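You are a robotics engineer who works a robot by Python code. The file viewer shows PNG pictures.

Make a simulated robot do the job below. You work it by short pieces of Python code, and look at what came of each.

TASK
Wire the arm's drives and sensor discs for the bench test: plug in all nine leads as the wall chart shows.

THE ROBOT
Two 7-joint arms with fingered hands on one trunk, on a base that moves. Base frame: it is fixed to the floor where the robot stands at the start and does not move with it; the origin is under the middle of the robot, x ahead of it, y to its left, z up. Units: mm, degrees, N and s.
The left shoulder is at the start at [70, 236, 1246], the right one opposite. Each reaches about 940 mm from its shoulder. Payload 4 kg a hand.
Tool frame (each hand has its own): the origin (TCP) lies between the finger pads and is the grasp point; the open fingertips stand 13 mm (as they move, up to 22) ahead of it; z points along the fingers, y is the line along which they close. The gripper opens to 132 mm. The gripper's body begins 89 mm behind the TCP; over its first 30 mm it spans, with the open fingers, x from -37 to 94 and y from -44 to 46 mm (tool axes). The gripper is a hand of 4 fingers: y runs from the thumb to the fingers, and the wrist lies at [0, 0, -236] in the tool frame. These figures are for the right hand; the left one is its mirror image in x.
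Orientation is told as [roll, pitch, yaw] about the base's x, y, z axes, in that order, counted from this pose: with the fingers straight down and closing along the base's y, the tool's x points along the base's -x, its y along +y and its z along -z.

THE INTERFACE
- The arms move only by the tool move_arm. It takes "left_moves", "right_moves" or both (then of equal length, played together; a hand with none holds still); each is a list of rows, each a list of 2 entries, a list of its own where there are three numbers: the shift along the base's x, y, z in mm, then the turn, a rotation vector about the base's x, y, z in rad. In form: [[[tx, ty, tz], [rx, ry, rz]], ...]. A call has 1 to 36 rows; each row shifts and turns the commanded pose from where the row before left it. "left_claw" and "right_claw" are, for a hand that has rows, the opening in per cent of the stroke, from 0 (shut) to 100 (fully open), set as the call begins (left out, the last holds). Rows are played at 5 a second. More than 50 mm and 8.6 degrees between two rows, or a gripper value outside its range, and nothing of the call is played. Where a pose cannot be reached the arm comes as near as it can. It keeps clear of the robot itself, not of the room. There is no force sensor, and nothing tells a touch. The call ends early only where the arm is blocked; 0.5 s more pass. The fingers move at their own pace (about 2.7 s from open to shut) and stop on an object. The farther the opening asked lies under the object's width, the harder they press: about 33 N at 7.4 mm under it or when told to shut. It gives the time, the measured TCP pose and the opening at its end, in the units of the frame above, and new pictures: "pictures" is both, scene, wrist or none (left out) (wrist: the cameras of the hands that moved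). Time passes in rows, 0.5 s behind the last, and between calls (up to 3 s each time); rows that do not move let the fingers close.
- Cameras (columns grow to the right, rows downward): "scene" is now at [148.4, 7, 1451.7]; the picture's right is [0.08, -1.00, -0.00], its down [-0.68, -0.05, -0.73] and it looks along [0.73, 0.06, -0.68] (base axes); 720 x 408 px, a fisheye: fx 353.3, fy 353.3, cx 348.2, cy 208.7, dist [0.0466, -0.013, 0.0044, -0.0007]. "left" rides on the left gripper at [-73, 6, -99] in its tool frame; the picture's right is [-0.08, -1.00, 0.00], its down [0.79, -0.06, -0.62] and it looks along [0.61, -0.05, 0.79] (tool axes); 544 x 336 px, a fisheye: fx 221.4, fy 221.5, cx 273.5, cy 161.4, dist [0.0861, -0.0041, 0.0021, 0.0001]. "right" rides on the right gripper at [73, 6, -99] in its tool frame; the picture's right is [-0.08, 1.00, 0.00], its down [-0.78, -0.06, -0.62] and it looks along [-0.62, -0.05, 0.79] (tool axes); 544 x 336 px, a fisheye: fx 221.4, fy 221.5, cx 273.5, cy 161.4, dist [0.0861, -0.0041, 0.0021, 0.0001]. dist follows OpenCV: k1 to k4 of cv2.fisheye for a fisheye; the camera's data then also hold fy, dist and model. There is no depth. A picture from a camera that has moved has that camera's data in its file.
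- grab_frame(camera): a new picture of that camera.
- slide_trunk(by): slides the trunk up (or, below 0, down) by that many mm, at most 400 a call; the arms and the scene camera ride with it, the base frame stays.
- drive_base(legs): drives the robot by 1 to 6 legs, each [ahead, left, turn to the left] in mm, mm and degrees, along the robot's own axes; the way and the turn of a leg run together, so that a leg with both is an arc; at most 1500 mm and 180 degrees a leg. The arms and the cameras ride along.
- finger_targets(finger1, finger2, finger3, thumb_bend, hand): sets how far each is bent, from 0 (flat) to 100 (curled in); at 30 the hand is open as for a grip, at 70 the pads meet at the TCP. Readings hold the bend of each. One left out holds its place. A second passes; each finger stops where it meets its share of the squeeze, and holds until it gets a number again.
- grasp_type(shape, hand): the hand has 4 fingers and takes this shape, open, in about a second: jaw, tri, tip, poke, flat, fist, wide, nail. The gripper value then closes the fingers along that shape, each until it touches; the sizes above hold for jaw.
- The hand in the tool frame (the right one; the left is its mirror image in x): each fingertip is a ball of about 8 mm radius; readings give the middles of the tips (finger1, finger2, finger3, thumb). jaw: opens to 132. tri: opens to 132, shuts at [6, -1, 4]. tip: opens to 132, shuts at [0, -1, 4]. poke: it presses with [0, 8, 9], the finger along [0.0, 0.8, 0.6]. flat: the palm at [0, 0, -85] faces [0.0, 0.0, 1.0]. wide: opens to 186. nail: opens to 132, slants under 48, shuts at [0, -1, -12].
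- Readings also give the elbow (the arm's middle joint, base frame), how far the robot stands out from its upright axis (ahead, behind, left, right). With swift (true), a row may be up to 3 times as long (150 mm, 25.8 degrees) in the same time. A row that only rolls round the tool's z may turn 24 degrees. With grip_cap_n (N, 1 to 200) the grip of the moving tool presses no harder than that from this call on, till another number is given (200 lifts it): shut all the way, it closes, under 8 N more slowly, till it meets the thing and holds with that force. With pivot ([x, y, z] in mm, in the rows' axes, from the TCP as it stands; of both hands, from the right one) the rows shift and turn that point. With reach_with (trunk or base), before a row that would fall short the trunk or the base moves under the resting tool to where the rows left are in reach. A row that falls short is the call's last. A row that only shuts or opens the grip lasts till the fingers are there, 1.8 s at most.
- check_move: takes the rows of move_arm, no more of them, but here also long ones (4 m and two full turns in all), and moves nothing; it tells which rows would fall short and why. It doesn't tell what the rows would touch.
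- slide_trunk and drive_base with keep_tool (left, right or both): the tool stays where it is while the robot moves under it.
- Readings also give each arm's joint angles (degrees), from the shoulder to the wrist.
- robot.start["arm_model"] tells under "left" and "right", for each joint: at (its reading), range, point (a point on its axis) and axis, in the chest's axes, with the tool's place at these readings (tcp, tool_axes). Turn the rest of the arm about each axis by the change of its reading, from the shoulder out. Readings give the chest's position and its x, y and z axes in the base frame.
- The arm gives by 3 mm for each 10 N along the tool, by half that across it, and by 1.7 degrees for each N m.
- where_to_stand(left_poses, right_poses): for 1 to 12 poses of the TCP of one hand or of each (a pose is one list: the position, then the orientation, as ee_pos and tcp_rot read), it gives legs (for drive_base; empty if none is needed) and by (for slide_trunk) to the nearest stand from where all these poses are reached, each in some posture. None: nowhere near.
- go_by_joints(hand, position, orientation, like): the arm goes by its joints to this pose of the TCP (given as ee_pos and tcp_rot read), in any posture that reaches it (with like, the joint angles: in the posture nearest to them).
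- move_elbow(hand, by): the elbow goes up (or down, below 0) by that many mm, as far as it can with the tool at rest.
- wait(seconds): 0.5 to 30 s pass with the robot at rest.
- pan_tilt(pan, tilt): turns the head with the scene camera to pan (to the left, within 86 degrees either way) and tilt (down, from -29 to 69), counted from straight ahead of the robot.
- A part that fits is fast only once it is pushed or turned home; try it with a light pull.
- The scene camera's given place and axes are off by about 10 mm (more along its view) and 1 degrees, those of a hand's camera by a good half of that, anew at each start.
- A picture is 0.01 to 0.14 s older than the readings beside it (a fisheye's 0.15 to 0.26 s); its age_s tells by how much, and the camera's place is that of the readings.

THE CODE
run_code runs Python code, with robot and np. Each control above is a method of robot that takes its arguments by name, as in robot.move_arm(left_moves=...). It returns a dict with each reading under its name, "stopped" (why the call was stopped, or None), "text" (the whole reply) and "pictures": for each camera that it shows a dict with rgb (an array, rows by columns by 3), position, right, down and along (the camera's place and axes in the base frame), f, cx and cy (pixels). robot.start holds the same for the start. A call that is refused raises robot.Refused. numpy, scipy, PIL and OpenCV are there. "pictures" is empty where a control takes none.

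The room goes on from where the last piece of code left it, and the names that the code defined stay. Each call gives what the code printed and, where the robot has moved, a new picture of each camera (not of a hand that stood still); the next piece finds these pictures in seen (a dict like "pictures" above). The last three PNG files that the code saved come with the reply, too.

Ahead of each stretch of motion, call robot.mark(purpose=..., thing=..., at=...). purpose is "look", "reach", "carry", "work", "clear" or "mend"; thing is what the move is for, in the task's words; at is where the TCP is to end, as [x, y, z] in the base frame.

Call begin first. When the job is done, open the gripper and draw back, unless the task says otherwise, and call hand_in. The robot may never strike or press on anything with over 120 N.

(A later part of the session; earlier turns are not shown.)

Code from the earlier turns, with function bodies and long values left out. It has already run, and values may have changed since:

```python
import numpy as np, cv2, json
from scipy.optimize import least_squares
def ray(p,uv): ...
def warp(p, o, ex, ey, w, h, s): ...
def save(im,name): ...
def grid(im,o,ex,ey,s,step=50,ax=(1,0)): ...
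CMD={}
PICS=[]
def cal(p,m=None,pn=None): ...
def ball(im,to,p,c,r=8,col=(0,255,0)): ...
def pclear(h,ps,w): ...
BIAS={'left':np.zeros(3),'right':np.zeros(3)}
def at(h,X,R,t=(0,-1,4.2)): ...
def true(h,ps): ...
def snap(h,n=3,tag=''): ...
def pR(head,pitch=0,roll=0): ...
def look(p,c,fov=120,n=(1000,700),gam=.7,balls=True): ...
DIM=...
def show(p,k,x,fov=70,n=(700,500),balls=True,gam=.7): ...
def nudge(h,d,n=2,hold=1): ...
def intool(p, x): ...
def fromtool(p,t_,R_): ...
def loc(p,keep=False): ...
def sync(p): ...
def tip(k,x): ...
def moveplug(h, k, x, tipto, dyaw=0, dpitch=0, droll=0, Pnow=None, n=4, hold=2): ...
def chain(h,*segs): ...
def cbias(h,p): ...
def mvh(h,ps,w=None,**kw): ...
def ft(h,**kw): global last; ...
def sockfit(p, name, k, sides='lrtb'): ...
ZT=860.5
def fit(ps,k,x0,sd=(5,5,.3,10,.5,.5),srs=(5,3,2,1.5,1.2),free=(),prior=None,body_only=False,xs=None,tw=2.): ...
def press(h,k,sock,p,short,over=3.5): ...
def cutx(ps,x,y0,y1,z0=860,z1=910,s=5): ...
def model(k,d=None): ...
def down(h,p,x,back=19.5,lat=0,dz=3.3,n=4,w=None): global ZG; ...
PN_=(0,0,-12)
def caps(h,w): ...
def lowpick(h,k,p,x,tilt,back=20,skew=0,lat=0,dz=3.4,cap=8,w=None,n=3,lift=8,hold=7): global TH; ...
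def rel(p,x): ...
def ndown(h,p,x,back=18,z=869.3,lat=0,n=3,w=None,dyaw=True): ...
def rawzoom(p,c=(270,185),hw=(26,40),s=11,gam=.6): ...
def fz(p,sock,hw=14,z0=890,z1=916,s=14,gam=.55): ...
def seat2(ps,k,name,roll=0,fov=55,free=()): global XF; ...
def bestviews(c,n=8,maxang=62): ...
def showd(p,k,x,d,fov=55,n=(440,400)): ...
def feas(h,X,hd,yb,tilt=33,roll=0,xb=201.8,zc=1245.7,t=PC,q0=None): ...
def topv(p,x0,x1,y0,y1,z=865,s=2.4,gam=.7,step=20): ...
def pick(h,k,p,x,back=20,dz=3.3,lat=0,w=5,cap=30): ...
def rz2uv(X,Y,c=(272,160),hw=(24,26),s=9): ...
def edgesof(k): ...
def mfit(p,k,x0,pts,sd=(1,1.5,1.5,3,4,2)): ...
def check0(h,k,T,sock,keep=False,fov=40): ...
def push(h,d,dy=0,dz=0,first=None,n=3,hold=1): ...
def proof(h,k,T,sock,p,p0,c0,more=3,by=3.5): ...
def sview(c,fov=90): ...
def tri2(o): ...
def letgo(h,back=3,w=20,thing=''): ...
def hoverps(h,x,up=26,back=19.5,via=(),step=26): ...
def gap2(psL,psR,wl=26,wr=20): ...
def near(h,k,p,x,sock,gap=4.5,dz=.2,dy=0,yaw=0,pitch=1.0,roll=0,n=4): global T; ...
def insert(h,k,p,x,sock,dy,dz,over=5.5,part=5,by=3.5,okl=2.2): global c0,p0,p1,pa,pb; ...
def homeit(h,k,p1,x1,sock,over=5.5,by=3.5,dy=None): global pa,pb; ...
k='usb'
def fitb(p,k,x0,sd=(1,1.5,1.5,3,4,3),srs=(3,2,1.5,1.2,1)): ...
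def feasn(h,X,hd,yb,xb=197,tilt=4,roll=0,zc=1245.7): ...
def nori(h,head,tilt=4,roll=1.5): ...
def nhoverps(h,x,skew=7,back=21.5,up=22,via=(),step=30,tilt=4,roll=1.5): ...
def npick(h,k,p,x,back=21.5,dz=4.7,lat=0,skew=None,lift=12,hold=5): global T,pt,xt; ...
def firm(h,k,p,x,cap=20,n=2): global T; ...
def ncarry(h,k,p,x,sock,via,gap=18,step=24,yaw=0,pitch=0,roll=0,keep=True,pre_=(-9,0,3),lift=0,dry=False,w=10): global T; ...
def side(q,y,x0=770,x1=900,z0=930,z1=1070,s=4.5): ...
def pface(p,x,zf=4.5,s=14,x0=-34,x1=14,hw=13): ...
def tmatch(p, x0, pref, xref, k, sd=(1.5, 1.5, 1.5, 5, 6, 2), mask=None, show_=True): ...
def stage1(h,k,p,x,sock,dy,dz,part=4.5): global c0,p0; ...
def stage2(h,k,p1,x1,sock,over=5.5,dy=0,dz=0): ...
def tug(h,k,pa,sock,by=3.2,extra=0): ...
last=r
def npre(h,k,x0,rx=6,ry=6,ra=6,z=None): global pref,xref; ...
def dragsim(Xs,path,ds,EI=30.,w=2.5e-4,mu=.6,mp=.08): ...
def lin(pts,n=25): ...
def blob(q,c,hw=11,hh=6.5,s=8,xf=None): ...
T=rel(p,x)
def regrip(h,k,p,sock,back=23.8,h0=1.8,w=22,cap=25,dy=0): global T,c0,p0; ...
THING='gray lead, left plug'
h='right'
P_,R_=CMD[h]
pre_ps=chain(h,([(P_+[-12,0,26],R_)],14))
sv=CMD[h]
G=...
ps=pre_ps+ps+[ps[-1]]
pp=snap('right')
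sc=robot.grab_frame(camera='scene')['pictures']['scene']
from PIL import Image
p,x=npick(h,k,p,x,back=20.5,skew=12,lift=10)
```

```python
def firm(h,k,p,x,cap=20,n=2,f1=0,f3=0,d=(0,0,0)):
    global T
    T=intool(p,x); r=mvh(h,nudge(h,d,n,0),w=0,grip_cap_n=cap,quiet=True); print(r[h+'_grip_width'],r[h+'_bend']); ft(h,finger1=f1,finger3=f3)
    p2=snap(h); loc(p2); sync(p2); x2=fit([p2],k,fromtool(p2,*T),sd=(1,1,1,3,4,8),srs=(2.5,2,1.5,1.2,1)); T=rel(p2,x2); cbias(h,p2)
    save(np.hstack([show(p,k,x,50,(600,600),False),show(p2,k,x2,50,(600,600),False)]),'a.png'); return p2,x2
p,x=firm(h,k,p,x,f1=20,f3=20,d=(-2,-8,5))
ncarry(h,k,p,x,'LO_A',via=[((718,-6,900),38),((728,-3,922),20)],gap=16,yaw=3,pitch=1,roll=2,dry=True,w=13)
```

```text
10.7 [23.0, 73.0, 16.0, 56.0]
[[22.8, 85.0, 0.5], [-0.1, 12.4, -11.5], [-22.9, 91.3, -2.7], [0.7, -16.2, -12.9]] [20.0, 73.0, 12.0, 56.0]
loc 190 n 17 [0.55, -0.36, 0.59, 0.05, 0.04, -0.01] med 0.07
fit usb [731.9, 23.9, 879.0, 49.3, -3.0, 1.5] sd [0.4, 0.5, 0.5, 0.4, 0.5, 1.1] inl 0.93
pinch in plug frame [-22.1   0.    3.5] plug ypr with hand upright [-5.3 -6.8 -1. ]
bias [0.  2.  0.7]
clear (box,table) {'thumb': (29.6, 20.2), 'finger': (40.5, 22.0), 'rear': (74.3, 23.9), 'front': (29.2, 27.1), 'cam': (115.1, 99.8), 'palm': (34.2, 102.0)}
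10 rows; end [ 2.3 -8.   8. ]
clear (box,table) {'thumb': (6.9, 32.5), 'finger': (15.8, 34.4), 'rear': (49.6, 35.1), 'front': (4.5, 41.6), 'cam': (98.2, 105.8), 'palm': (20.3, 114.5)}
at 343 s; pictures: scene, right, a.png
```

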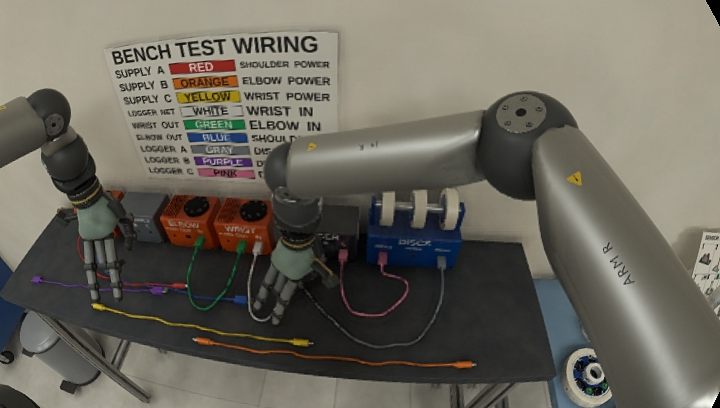

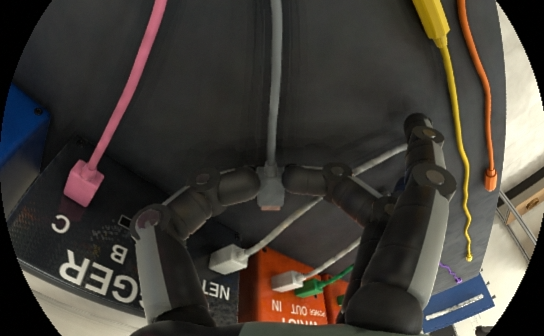

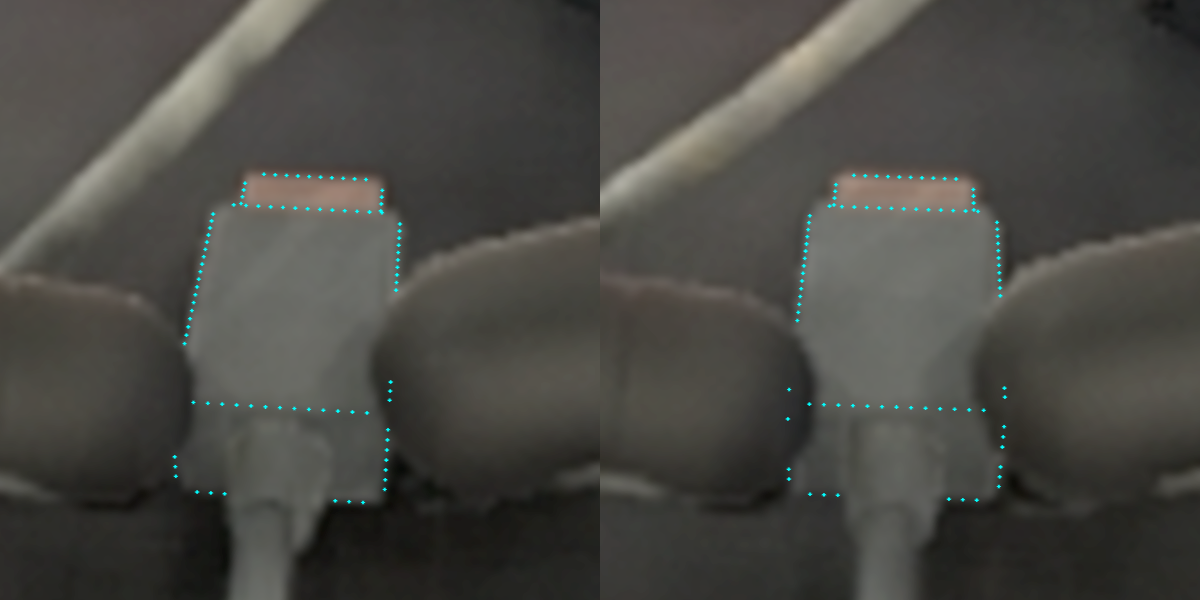

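```python
p,x=ncarry(h,k,p,x,'LO_A',via=[((720,-6,903),38),((731,-3,926),20)],gap=15,yaw=3,pitch=0,roll=2,w=13,step=16,pre_=(-8,0,8))
print(last['right_bend'],last['right_fingertips'])
```

```text
clear (box,table) {'thumb': (28.8, 21.5), 'finger': (39.4, 23.2), 'rear': (72.3, 25.1), 'front': (27.2, 28.3), 'cam': (114.4, 101.1), 'palm': (32.6, 103.2)}
10 rows; end [ 2.4 -7.   8. ]
clear (box,table) {'thumb': (6.3, 33.0), 'finger': (15.7, 35.0), 'rear': (48.6, 36.2), 'front': (3.5, 41.9), 'cam': (97.3, 107.9), 'palm': (20.1, 115.0)}
t 345.5 stopped None base [196.7, -129.6, 0.1] chest [204.7, -126.0, 1246.5]
right [754.0, 0.4, 891.2] [2.4, -7.1, 8.2] w 89.0 q [98.8, -10.7, -112.3, 69.5, -65.8, 10.1, 74.1]
 err right [-0.2  1.8  0.4] [ 0.  -0.1  0.2] None
loc 191 n 35 [0.75, -0.8, -0.73, 0.01, 0.11, -0.0] med 0.29
fit usb [775.0, 0.0, 899.9, 3.8, -0.5, 1.4] sd [0.5, 0.1, 0.4, 0.4, 0.5, 0.9] inl 0.83
pinch in plug frame [-21.9  -0.2   3.1] plug ypr with hand upright [-4.7 -7.2 -1.6]
hand [754.6  -0.9 891.3] tip off socket [-14.9  -1.   -0. ] ypr [ 3.8 -0.5  1.4]  | unrefitted [-14.6  -1.5  -0.2]
[20.0, 73.0, 12.0, 56.0] [[22.8, 85.0, 0.5], [-0.1, 12.4, -11.5], [-22.9, 91.3, -2.7], [0.7, -16.2, -12.9]]
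at 345 s; pictures: scene, right, a.png
```

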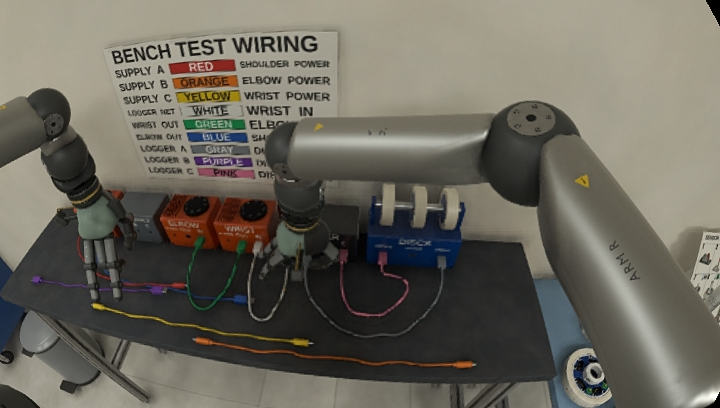

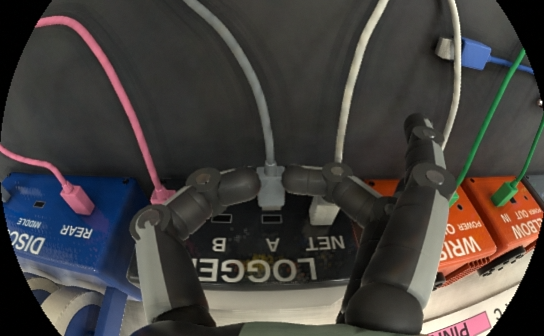

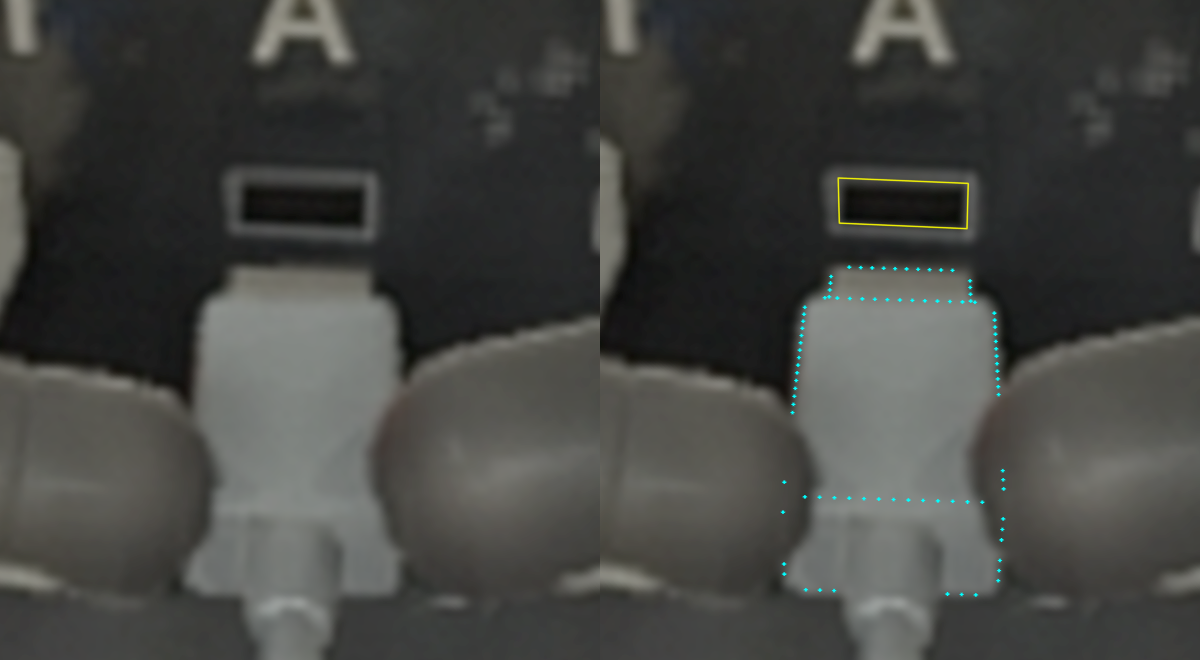

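```python
ft(h,finger3=29)
p,x=near(h,k,p,x,'LO_A',gap=3,dz=0,dy=0,yaw=3,pitch=-.5,roll=2)
save(fz(p,'LO_A',hw=14,z0=886,z1=910,s=20),'b.png'); sockfit(p,'LO_A',k,sides='lrt')
```

```text
[[22.8, 85.0, 0.5], [-0.1, 12.4, -11.5], [-23.1, 87.8, -0.9], [0.7, -16.2, -12.9]] [20.0, 73.0, 15.0, 56.0]
loc 192 n 49 [-0.72, -0.2, -0.19, -0.04, 0.2, -0.01] med 0.27
hand [761.8   0.6 890.9] tip off socket [-7.7  0.9 -0.6] ypr [ 4.7 -0.6  1.8] tips [[-0.4, 14.2, -10.9], [-0.2, -15.0, -13.4]]
LO_A edges l 6.35 r -6.05 t 2.35 b -2.75 -> y 1.75 z 899.70
at 348 s; pictures: scene, right, a.png, b.png
```

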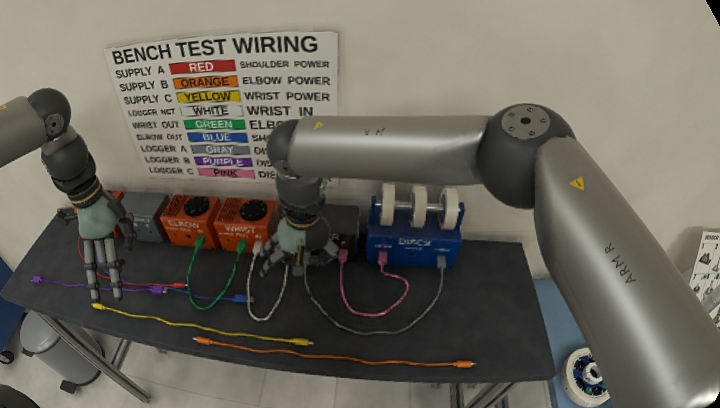

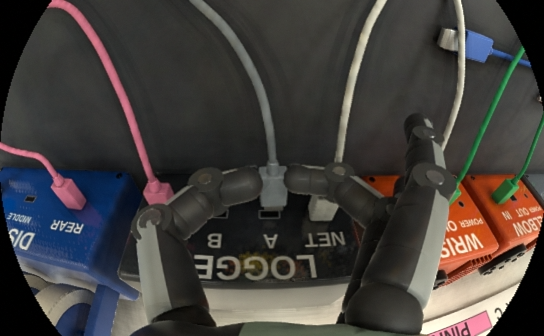

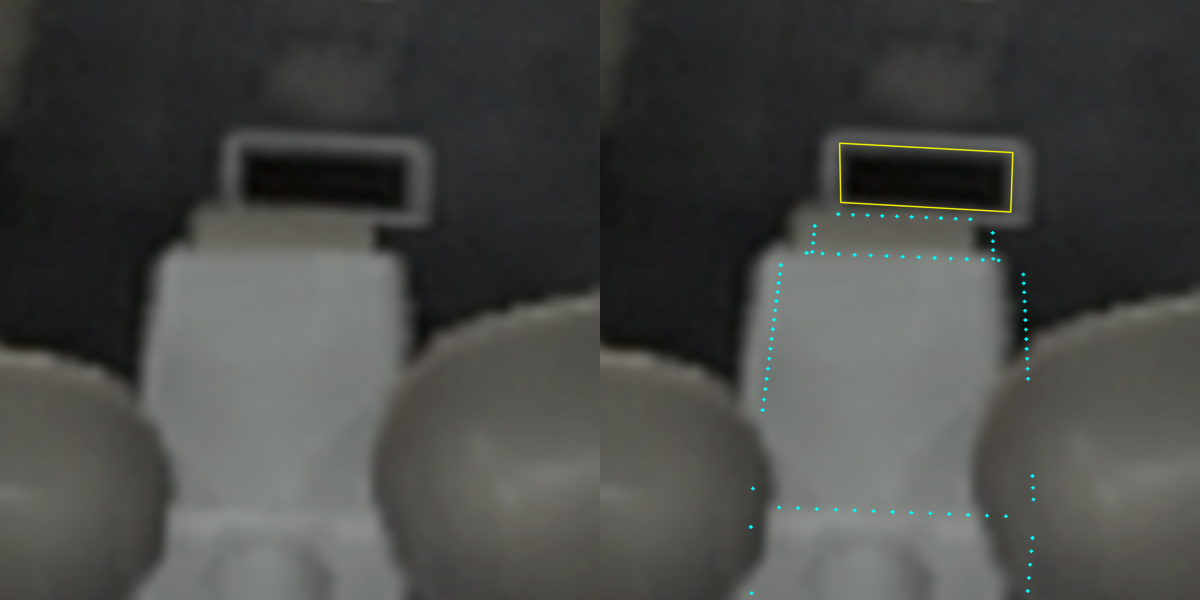

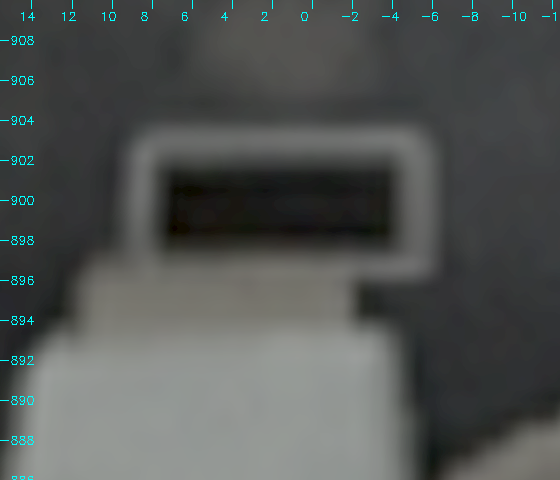

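```python
print(last['right_ee_pos'],CMD[h][0],BIAS[h],last['right_tcp_rot'] if 'right_tcp_rot' in last else '')
im,to,bk=look(p,np.array([770,50,903.]),130,(1300,900),balls=False)
for i,rr in((0,8),(1,8),(2,8),(3,9.7)): ball(im,to,cal(p),p['P']+p['R']@p['tips'][i],rr); print(p['P']+p['R']@p['tips'][i])
save(im,'a.png')
sc=robot.grab_frame(camera='scene')['pictures']['scene']
Image.fromarray(sc['rgb'][200:330,220:380]).resize((1280,1040),Image.LANCZOS).save('b.png')
```

```text
[761.8, 1.3, 890.3] [766.1   0.1 890.8] [0.  2.  0.7] [2.7, -6.8, 8.8]
[725.8  80.9 891.8]
[758.7  13.9 902.4]
[770.3  93.  900.5]
[762.9 -15.1 903.4]
at 348 s; pictures: a.png, b.png
```

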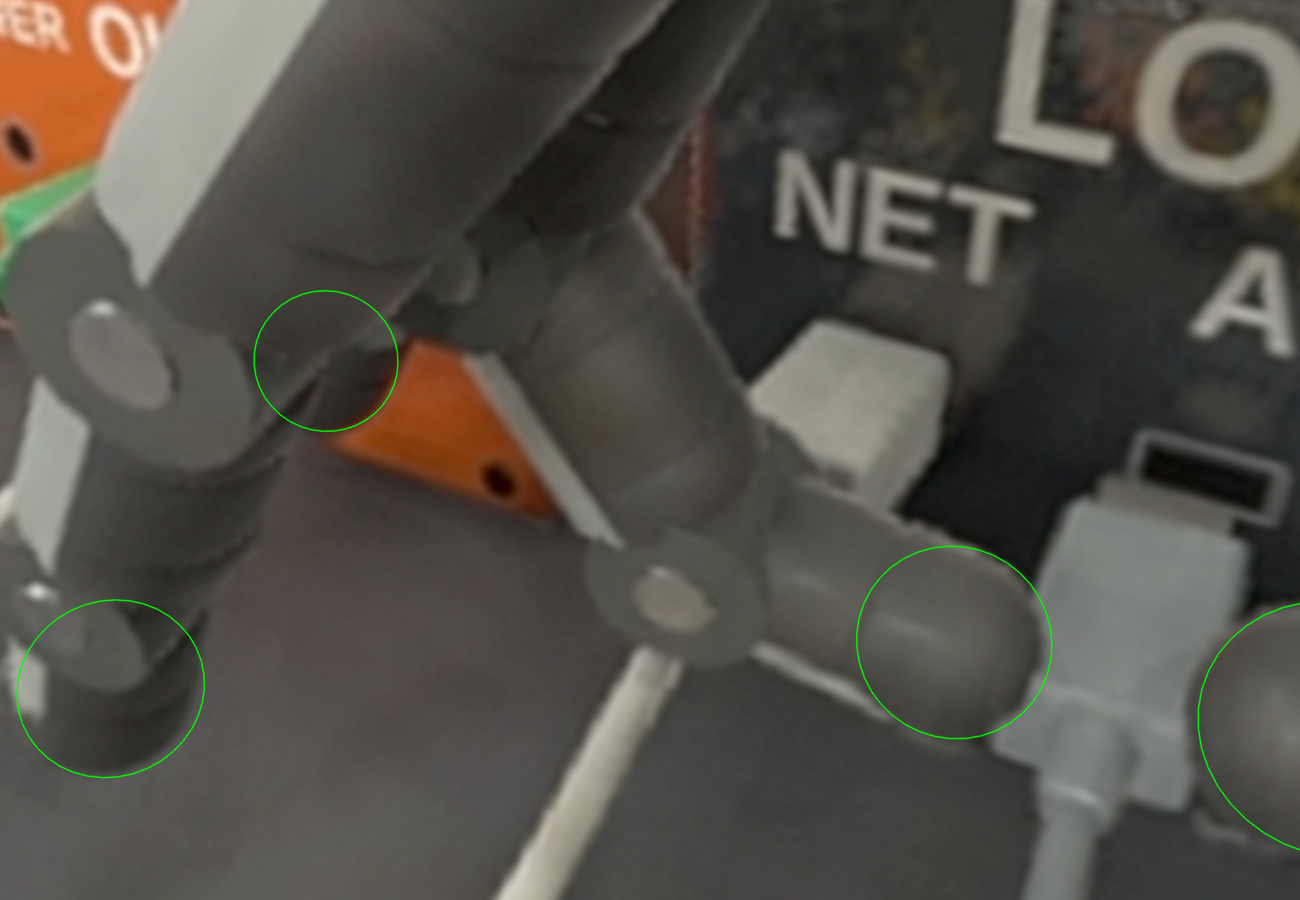

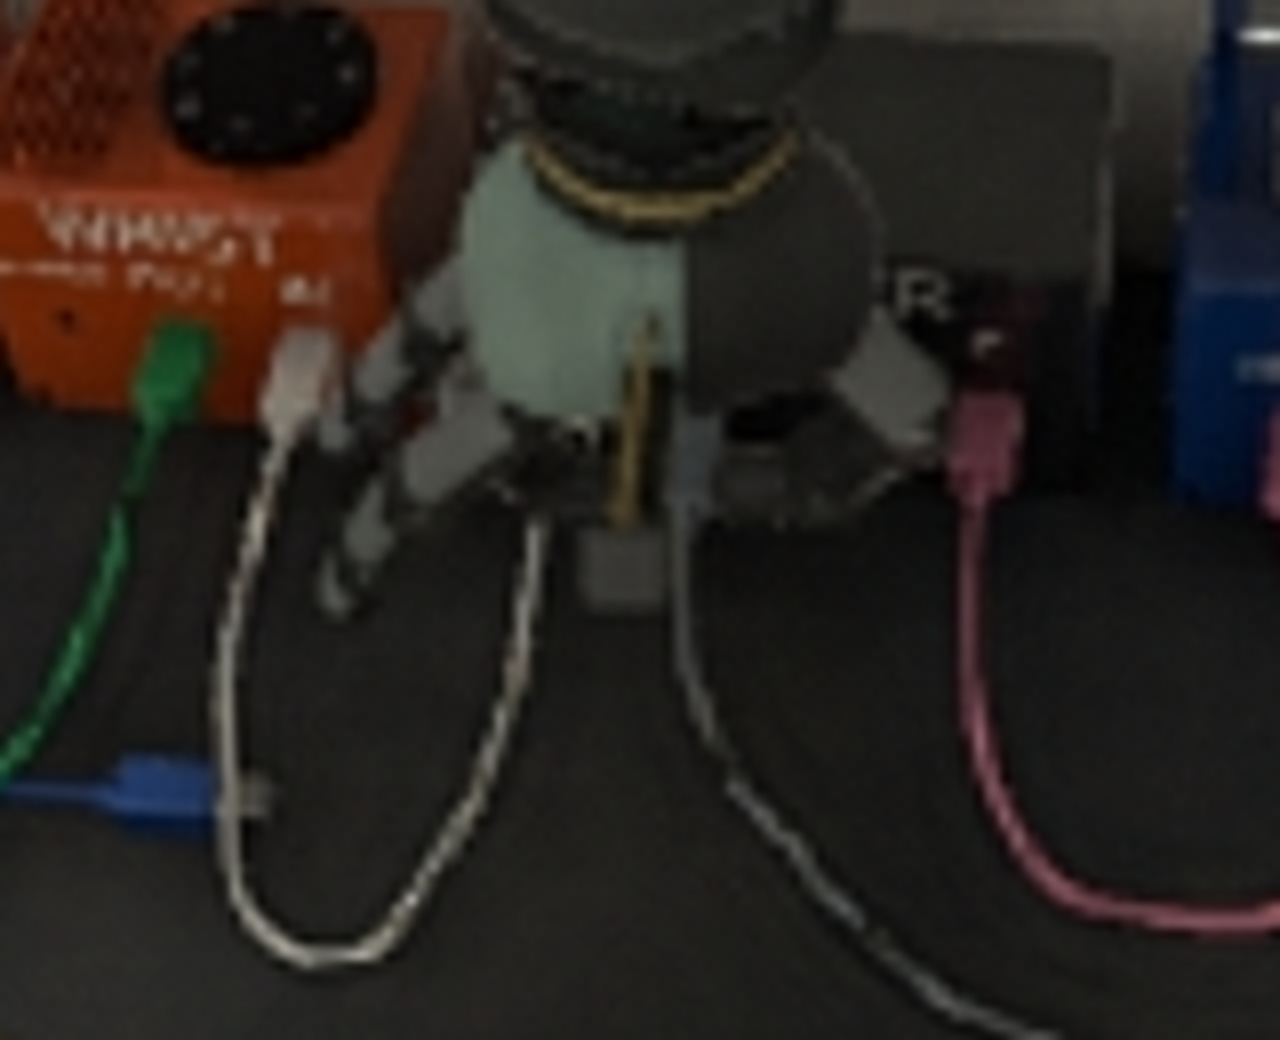

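```python
q=dict(cal(p)); q['P'],q['R'],q['tips']=p['P'],p['R'],p['tips']
def tp(p,x=0,y0=-60,y1=70,z0=-70,z1=15,s=10):
    P,R=p['P'],p['R']; o=P+R@np.array([x,y1,z0]); im=warp(cal(p),o,-R[:,1],R[:,2],y1-y0,z1-z0,s); im=np.clip(255*(im/255.)**.6,0,255).astype(np.uint8)
    return grid(im,(x,y1,z0),(0,-1,0),(0,0,1),s,10)
save(tp(p,8.5),'a.png')
im,to,bk=look(p,np.array([770,50,903.]),130,(1300,900),balls=False)
for nm,uv in (('dip',(672,600)),):
    d=ray(cal(p),bk(*uv))[0]; o=cal(p)['position']; dt=p['R'].T@d; ot=p['R'].T@(o-p['P'])
    for xx in (7,8.5,10): 
        X=ot+dt*(xx-ot[0])/dt[0]; print(nm,xx,X,p['P']+p['R']@(X*[0,1,1]))
print([(i,q['hand'],np.round(q['position']).tolist()) for i,q in enumerate(PICS) if i>len(PICS)-45 and 'hand' in q])
```

```text
dip 7 [  7.   36.6 -14.5] [754.3  35.7 907. ]
dip 8.5 [  8.5  36.  -16.2] [754.2  35.  908.7]
dip 10 [ 10.   35.5 -17.9] [754.1  34.4 910.3]
[(149, 'right', [680.0, -155.0, 977.0]), (150, 'right', [686.0, -154.0, 980.0]), (151, 'right', [693.0, -155.0, 978.0]), (152, 'right', [691.0, -154.0, 978.0]), (153, 'scene', [351.0, -119.0, 1458.0]), (154, 'left', [643.0, -29.0, 980.0]), (155, 'left', [644.0, -27.0, 953.0]), (156, 'left', [642.0, -26.0, 963.0]), (157, 'left', [643.0, -26.0, 963.0]), (158, 'left', [669.0, -66.0, 981.0]), (159, 'left', [681.0, -65.0, 979.0]), (160, 'left', [687.0, -64.0, 980.0]), (161, 'left', [689.0, -63.0, 979.0]), (162, 'left', [696.0, -64.0, 980.0]), (163, 'left', [695.0, -65.0, 981.0]), (164, 'left', [693.0, -65.0, 980.0]), (165, 'scene', [350.0, -122.0, 1454.0]), (166, 'right', [684.0, -314.0, 948.0]), (167, 'right', [639.0, -315.0, 928.0]), (168, 'right', [599.0, -317.0, 928.0]), (169, 'right', [584.0, -304.0, 928.0]), (170, 'right', [671.0, -197.0, 969.0]), (171, 'right', [673.0, -198.0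, 954.0]), (172, 'right', [671.0, -198.0, 965.0]), (173, 'right', [671.0, -198.0, 965.0]), (174, 'right', [620.0, -326.0, 968.0]), (175, 'scene', [349.0, -120.0, 1452.0]), (176, 'right', [612.0, -354.0, 968.0]), (177, 'right', [668.0, -274.0, 978.0]), (178, 'right', [681.0, -278.0, 978.0]), (179, 'right', [686.0, -278.0, 977.0]), (180, 'right', [694.0, -278.0, 978.0]), (181, 'right', [690.0, -278.0, 976.0]), (182, 'right', [690.0, -277.0, 976.0]), (183, 'right', [690.0, -276.0, 975.0]), (184, 'scene', [349.0, -120.0, 1451.0]), (185, 'left', [643.0, 406.0, 1072.0]), (186, 'right', [681.0, -53.0, 977.0]), (187, 'right', [681.0, -53.0, 977.0]), (188, 'right', [672.0, -48.0, 952.0]), (189, 'right', [671.0, -51.0, 960.0]), (190, 'right', [670.0, -56.0, 966.0]), (191, 'right', [672.0, -12.0, 980.0]), (192, 'right', [678.0, -11.0, 980.0])]
at 348 s; pictures: a.png
```

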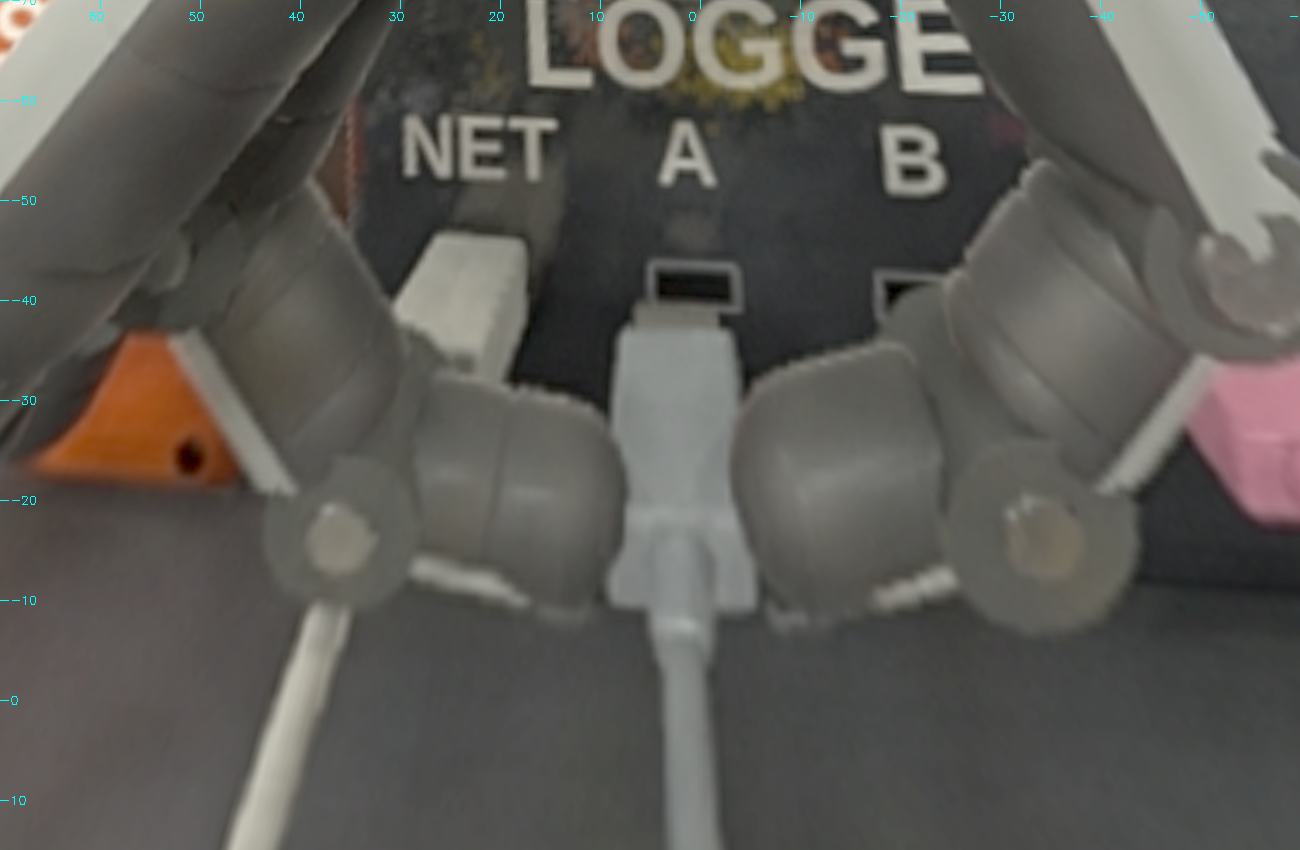

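```python
robot.mark(purpose='mend',thing=THING,at=[620,-14,885])
mvh(h,nudge(h,(-14,-2,6),2,0),quiet=True)
ft(h,finger1=0,finger3=0)
ps=chain(h,([at(h,(715,-6,925),nori(h,12,4,2),PN_),at(h,(650,-12,920),nori(h,10,-2,2),PN_),at(h,(622,-14,897),nori(h,7,-7,2),PN_)],20)); ps+=[ps[-1]]
pclear(h,true(h,ps),12)
mvh(h,ps)
p=snap(h); loc(p); sync(p); cbias(h,p); x=fit([p],k,fromtool(p,*T),sd=(1,1,1,3,4,3),srs=(2.5,1.5,1.2,1)); T=rel(p,x)
save(np.hstack([show(p,k,x,110,(700,700),False),topv(p,560,680,-70,50,z=866,s=700/120)]),'a.png')
```

```text
[[23.2, 103.2, -13.7], [-0.2, 16.1, -9.5], [-23.0, 102.2, -13.7], [-0.1, -12.2, -13.9]] [1.0, 71.0, 0.0, 90.0]
clear (box,table) {'thumb': (46.3, 26.7), 'finger': (57.8, 28.5), 'rear': (90.9, 34.9), 'front': (46.1, 29.3), 'cam': (139.2, 121.2), 'palm': (52.6, 105.1)}
t 351.6 stopped None base [196.7, -129.6, 0.1] chest [204.3, -125.6, 1247.0]
right [620.5, -15.6, 886.5] [2.1, 7.2, 7.2] w 102.8 q [95.9, -6.3, -105.9, 86.5, -72.1, 13.9, 86.2]
 err right [0.  0.2 2.1] [ 0.1  0.2 -0.1] None
no matches
bias [-0.8 -0.1  1.7]
fit usb [641.4, -15.0, 889.1, 1.8, -18.5, 0.2] sd [0.6, 0.7, 0.8, 1.6, 1.1, 2.3] inl 0.91
pinch in plug frame [-21.9  -0.6   2. ] plug ypr with hand upright [ -5.6 -11.1  -1.2]
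at 352 s; pictures: scene, right, a.png
```

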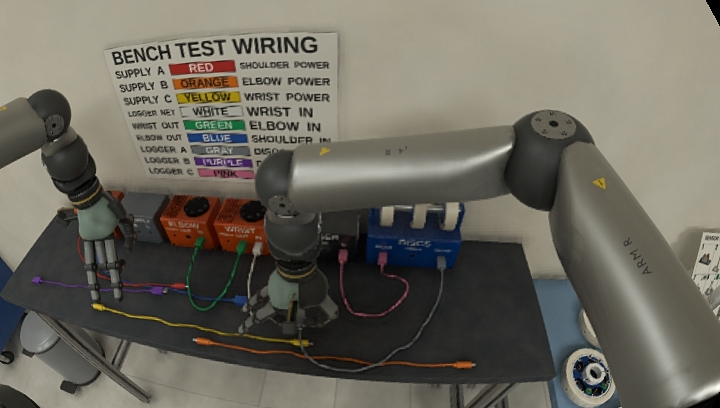

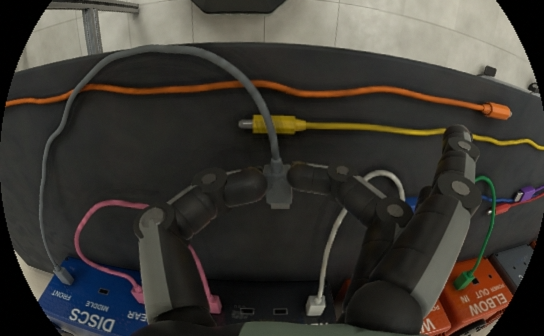

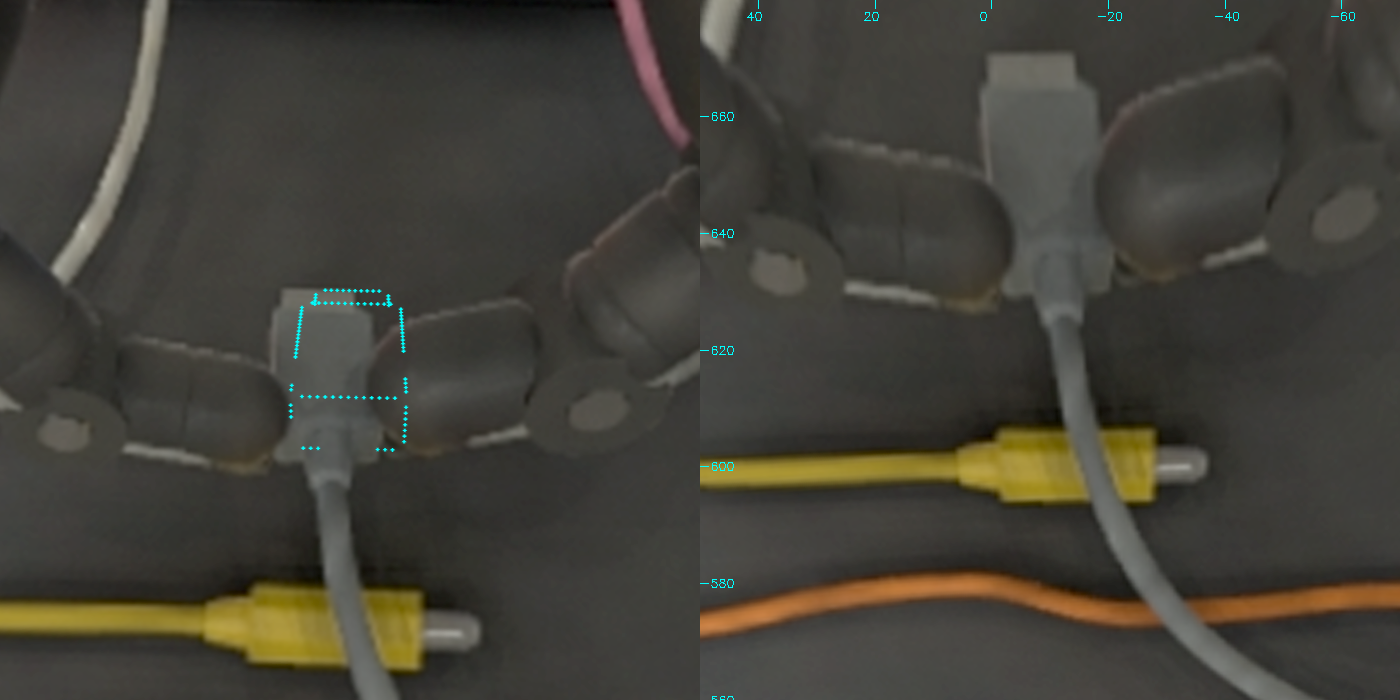

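```python
x0=x.copy(); x0[1]+=4.3; x0[4]=-14
x=fit([p],k,x0,sd=(1,2,1,4,4,6),srs=(2.5,2,1.5,1.2,1)); T=rel(p,x)
xy=fit([p],'pow',np.r_[600.3,-28,866.2,-90,0,0],sd=(3,3,.3,5,.3,20),srs=(2.5,1.5,1.2,1))
a=show(p,k,x,70,(700,700),False); b=show(p,'pow',xy,70,(700,700),False); save(np.hstack([a,b]),'a.png'); print(p['tips'])
```

```text
fit usb [640.9, -9.6, 888.6, 6.7, -13.0, 5.3] sd [0.5, 0.1, 0.6, 0.4, 0.5, 1.1] inl 0.92
pinch in plug frame [-21.9  -4.2   4.6] plug ypr with hand upright [-0.7 -5.7  3.3]
fit pow [600.2, -27.6, 866.3, -89.4, 0.0, -21.7] sd [0.1, 0.1, 0.3, 0.3, 0.3, 2.0] inl 0.91
[[ 23.2 103.2 -13.7]
 [ -0.2  16.1  -9.5]
 [-23.  102.2 -13.7]
 [ -0.1 -12.2 -13.9]]
at 352 s; pictures: a.png
```

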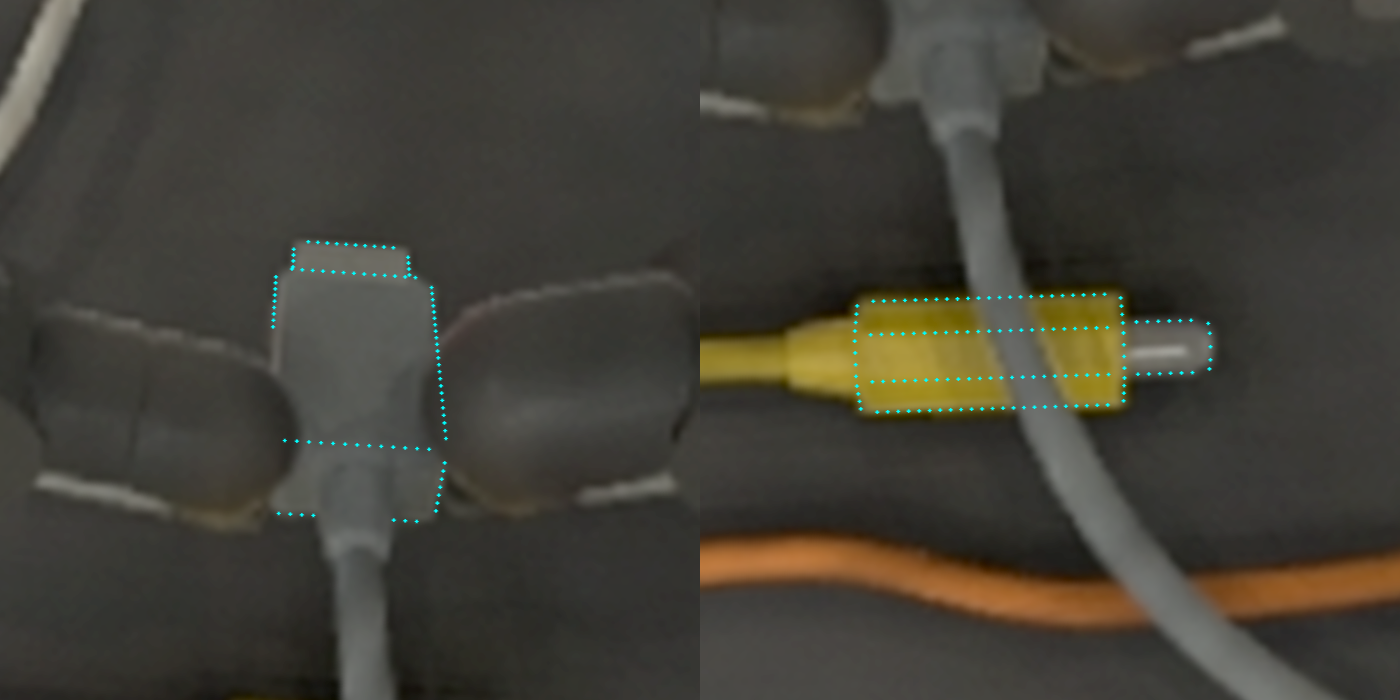

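```python
robot.mark(purpose='mend',thing=THING,at=[612,-16,865])
ps=moveplug(h,k,x,[642.6,-10.5,863.6],dyaw=-3,dpitch=-3.5,droll=0,Pnow=p['P'],n=3,hold=1); pclear(h,true(h,ps),12)
mvh(h,ps)
pa=snap(h); loc(pa); sync(pa)
r=mvh(h,[CMD[h]]*3,w=26,quiet=True); print(r['right_grip_width'],r['right_bend'],r['right_fingertips'])
p=snap(h); loc(p); sync(p); x0=fromtool(pa,*T); print(x0)
x=fit([p],k,x0,sd=(3,3,2,6,4,4),srs=(3,2.5,2,1.5,1.2,1)); rel(p,x); print('tip',tip(k,x))
save(np.hstack([show(pa,k,x0,80,(700,700),False),show(p,k,x,80,(700,700),False)]),'a.png')
```

```text
clear (box,table) {'thumb': (152.5, 6.3), 'finger': (161.8, 8.2), 'rear': (184.3, 16.6), 'front': (139.2, 8.3), 'cam': (230.4, 104.7), 'palm': (125.8, 82.8)}
t 352.6 stopped None base [196.7, -129.6, 0.1] chest [203.7, -125.5, 1247.6]
right [614.1, -15.4, 865.6] [2.5, 10.4, 4.2] w 102.6 q [93.4, -6.6, -107.5, 83.9, -70.5, 15.7, 87.2]
 err right [0.7 0.7 2.4] [ 0.  -0.1 -0.1] None
no matches
24.9 [1.0, 67.0, 1.0, 50.0] [[22.8, 101.9, -11.5], [0.2, 21.6, -9.6], [-22.9, 102.4, -11.3], [-0.7, -22.7, -12.6]]
no matches
[636.9  -9.7 867.4   3.6 -16.2   5.6]
fit usb [637.0, -8.4, 866.1, 2.5, -17.7, -0.1] sd [1.0, 0.3, 1.4, 0.6, 1.7, 2.4] inl 0.53
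pinch in plug frame [-22.2  -6.1   2.7] plug ypr with hand upright [-2.  -7.2 -2.3]
tip [645.3  -8.  863.4]
at 354 s; pictures: scene, right, a.png
```

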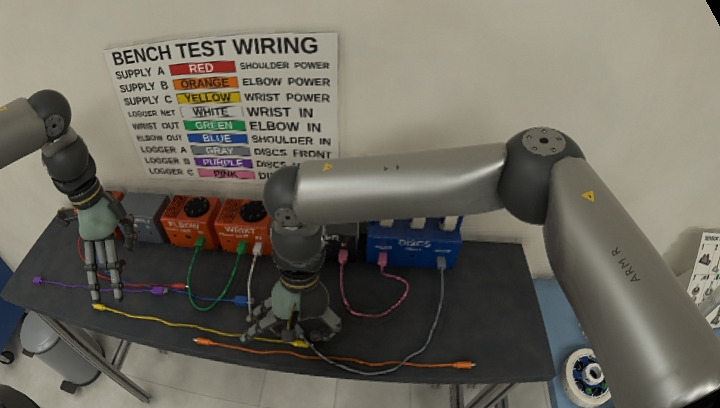

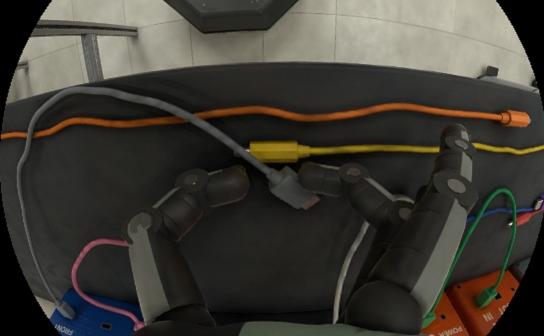

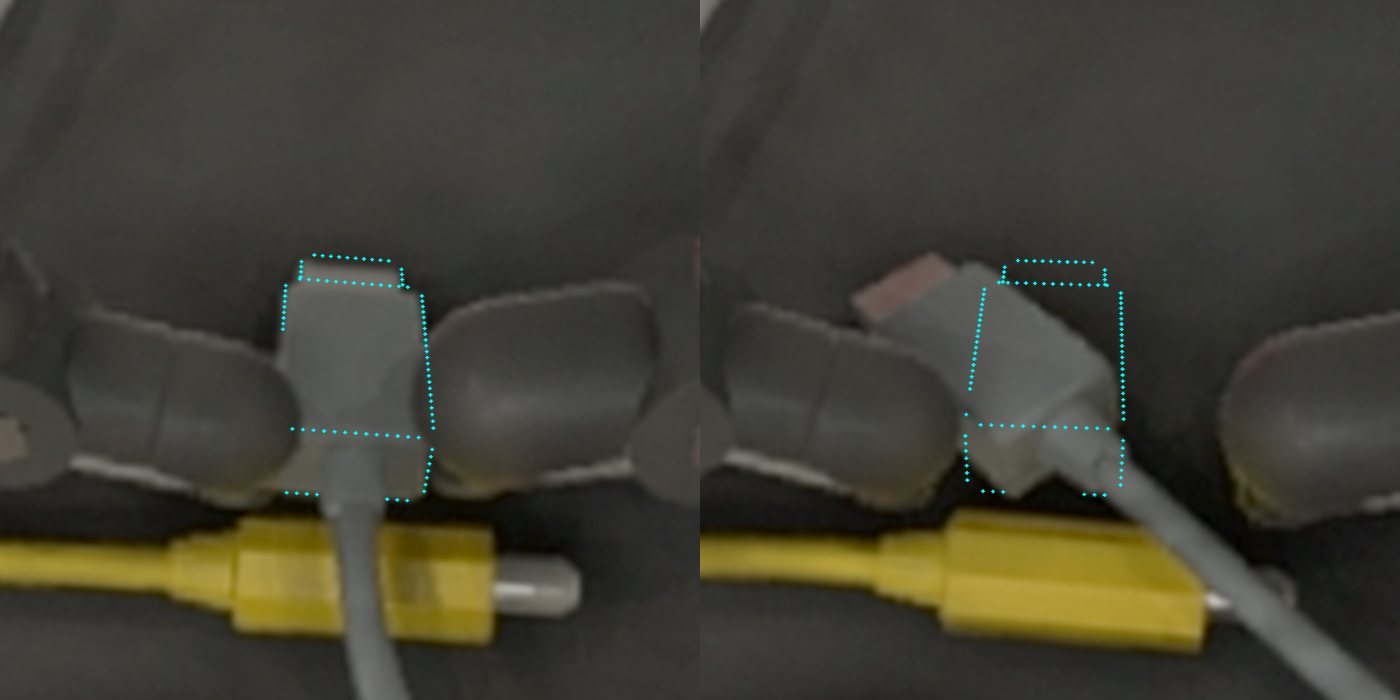

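```python
im,to,bk=look(p,np.array([622,-10,867.]),70,(1200,1000),balls=False,gam=.6); 
for gx in range(0,1200,100): cv2.line(im,(gx,0),(gx,12),(0,255,255),1); cv2.putText(im,str(gx),(gx,25),0,.4,(0,255,255))
for gy in range(0,1000,100): cv2.line(im,(0,gy),(12,gy),(0,255,255),1); cv2.putText(im,str(gy),(14,gy),0,.4,(0,255,255))
save(im,'a.png')
```

```text
at 354 s; pictures: a.png
```

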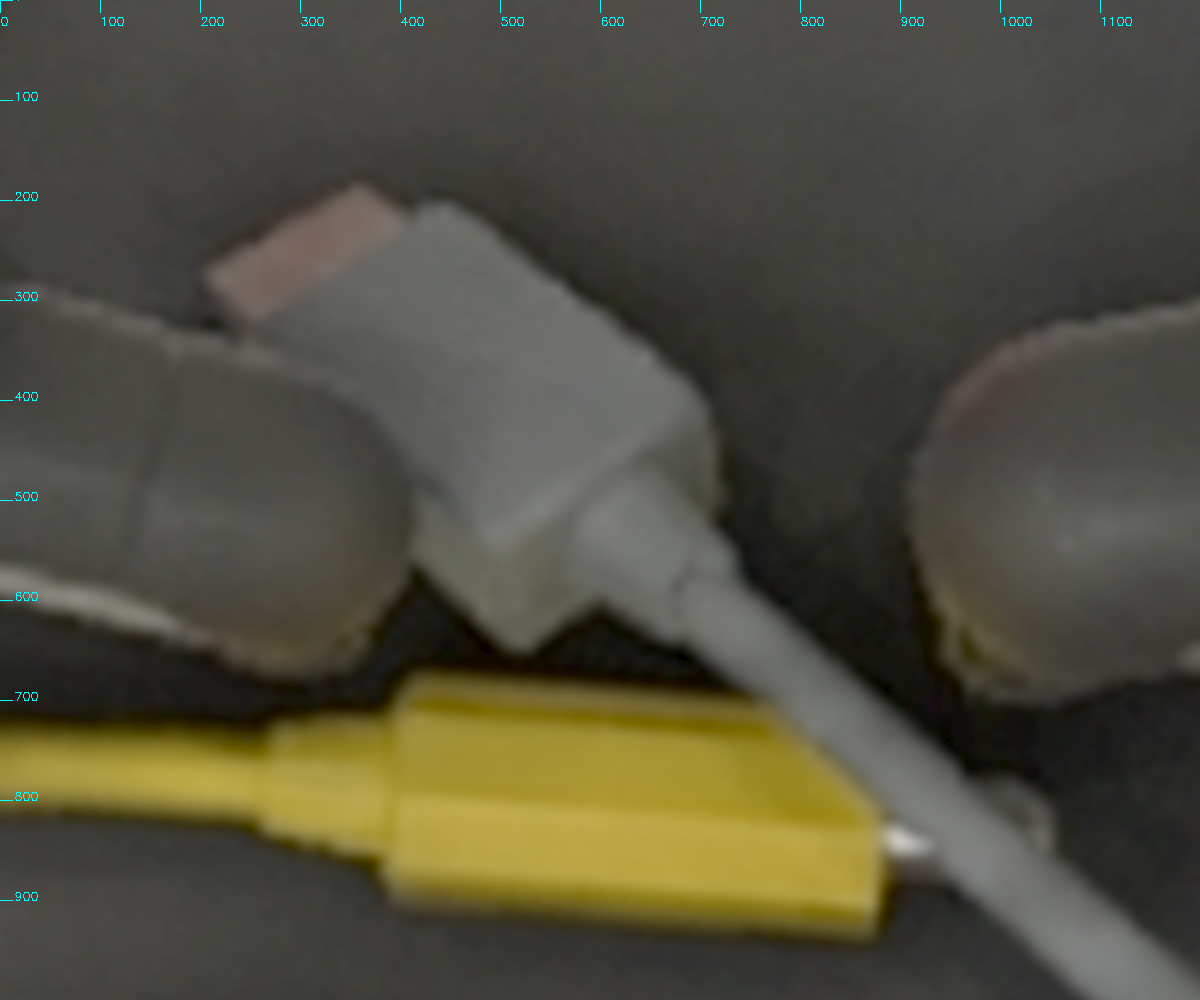

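```python
def pnp(p,k,to,pts,x0,ontable=True):
    M=np.array([a for a,b in pts],float); U=np.array([b for a,b in pts],float); d=DIM[k]
    cs=np.array([(a,b*d['W']/2,-d['H']/2) for a in(0,-d['L']) for b in(-1,1)]+[(d['tl'],b*d['tw']/2,-d['th']/2) for b in(-1,1)])
    def f(x):
        R=pR(*x[3:6]); return np.r_[(to(M@R.T+x[:3])-U).ravel()/6,[((cs@R.T+x[:3])[:,2].min()-ZT)/.5] if ontable else []]
    s=least_squares(f,x0); print(s.x,np.round(s.fun,1)); print('corner heights',(cs@pR(*s.x[3:6]).T+s.x[:3])[:,2]-ZT); return s.x
pts=[((8.7,6.15,2.1),(205,272)),((8.7,-6.15,2.1),(360,183)),((0,-7.9,4.5),(442,198)),((-25.8,-7.9,4.5),(700,390)),((-25.8,7.9,4.5),(492,548)),((-25.8,7.9,-4.5),(518,655)),((-25.8,-7.9,-4.5),(720,500))]
print(ZT)
x=pnp(p,k,to,pts,np.r_[634,0,865.5,40,-5,0]); pnp(p,k,to,pts,x,False)
x=fit([p],k,x,sd=(1,1,.4,3,3,3),srs=(1.5,1.2,1)); save(show(p,k,x,70,(900,800),True),'a.png')
```

```text
860.5
[636.4   6.2 864.6  43.  -14.   -0.5] [-0.9  0.6 -0.7 -0.4  0.5 -0.4  1.5  0.4 -1.4 -0.2 -0.4 -0.5  1.3  0.2 -0.7]
corner heights [-0.2 -0.4  6.   5.9 -0.  -0.1]
[638.5   6.5 861.8  43.3 -12.8  -1.2] [-0.1  0.7 -0.6 -0.3  0.4  0.   0.7  0.9 -0.8  0.1 -0.1 -1.2  0.4 -0.2]
corner heights [-2.9 -3.2  2.8  2.5 -2.5 -2.8]
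fit usb [636.4, 6.0, 864.3, 42.6, -13.5, -0.3] sd [0.3, 0.1, 0.3, 0.4, 0.4, 1.2] inl 0.89
at 354 s; pictures: a.png
```

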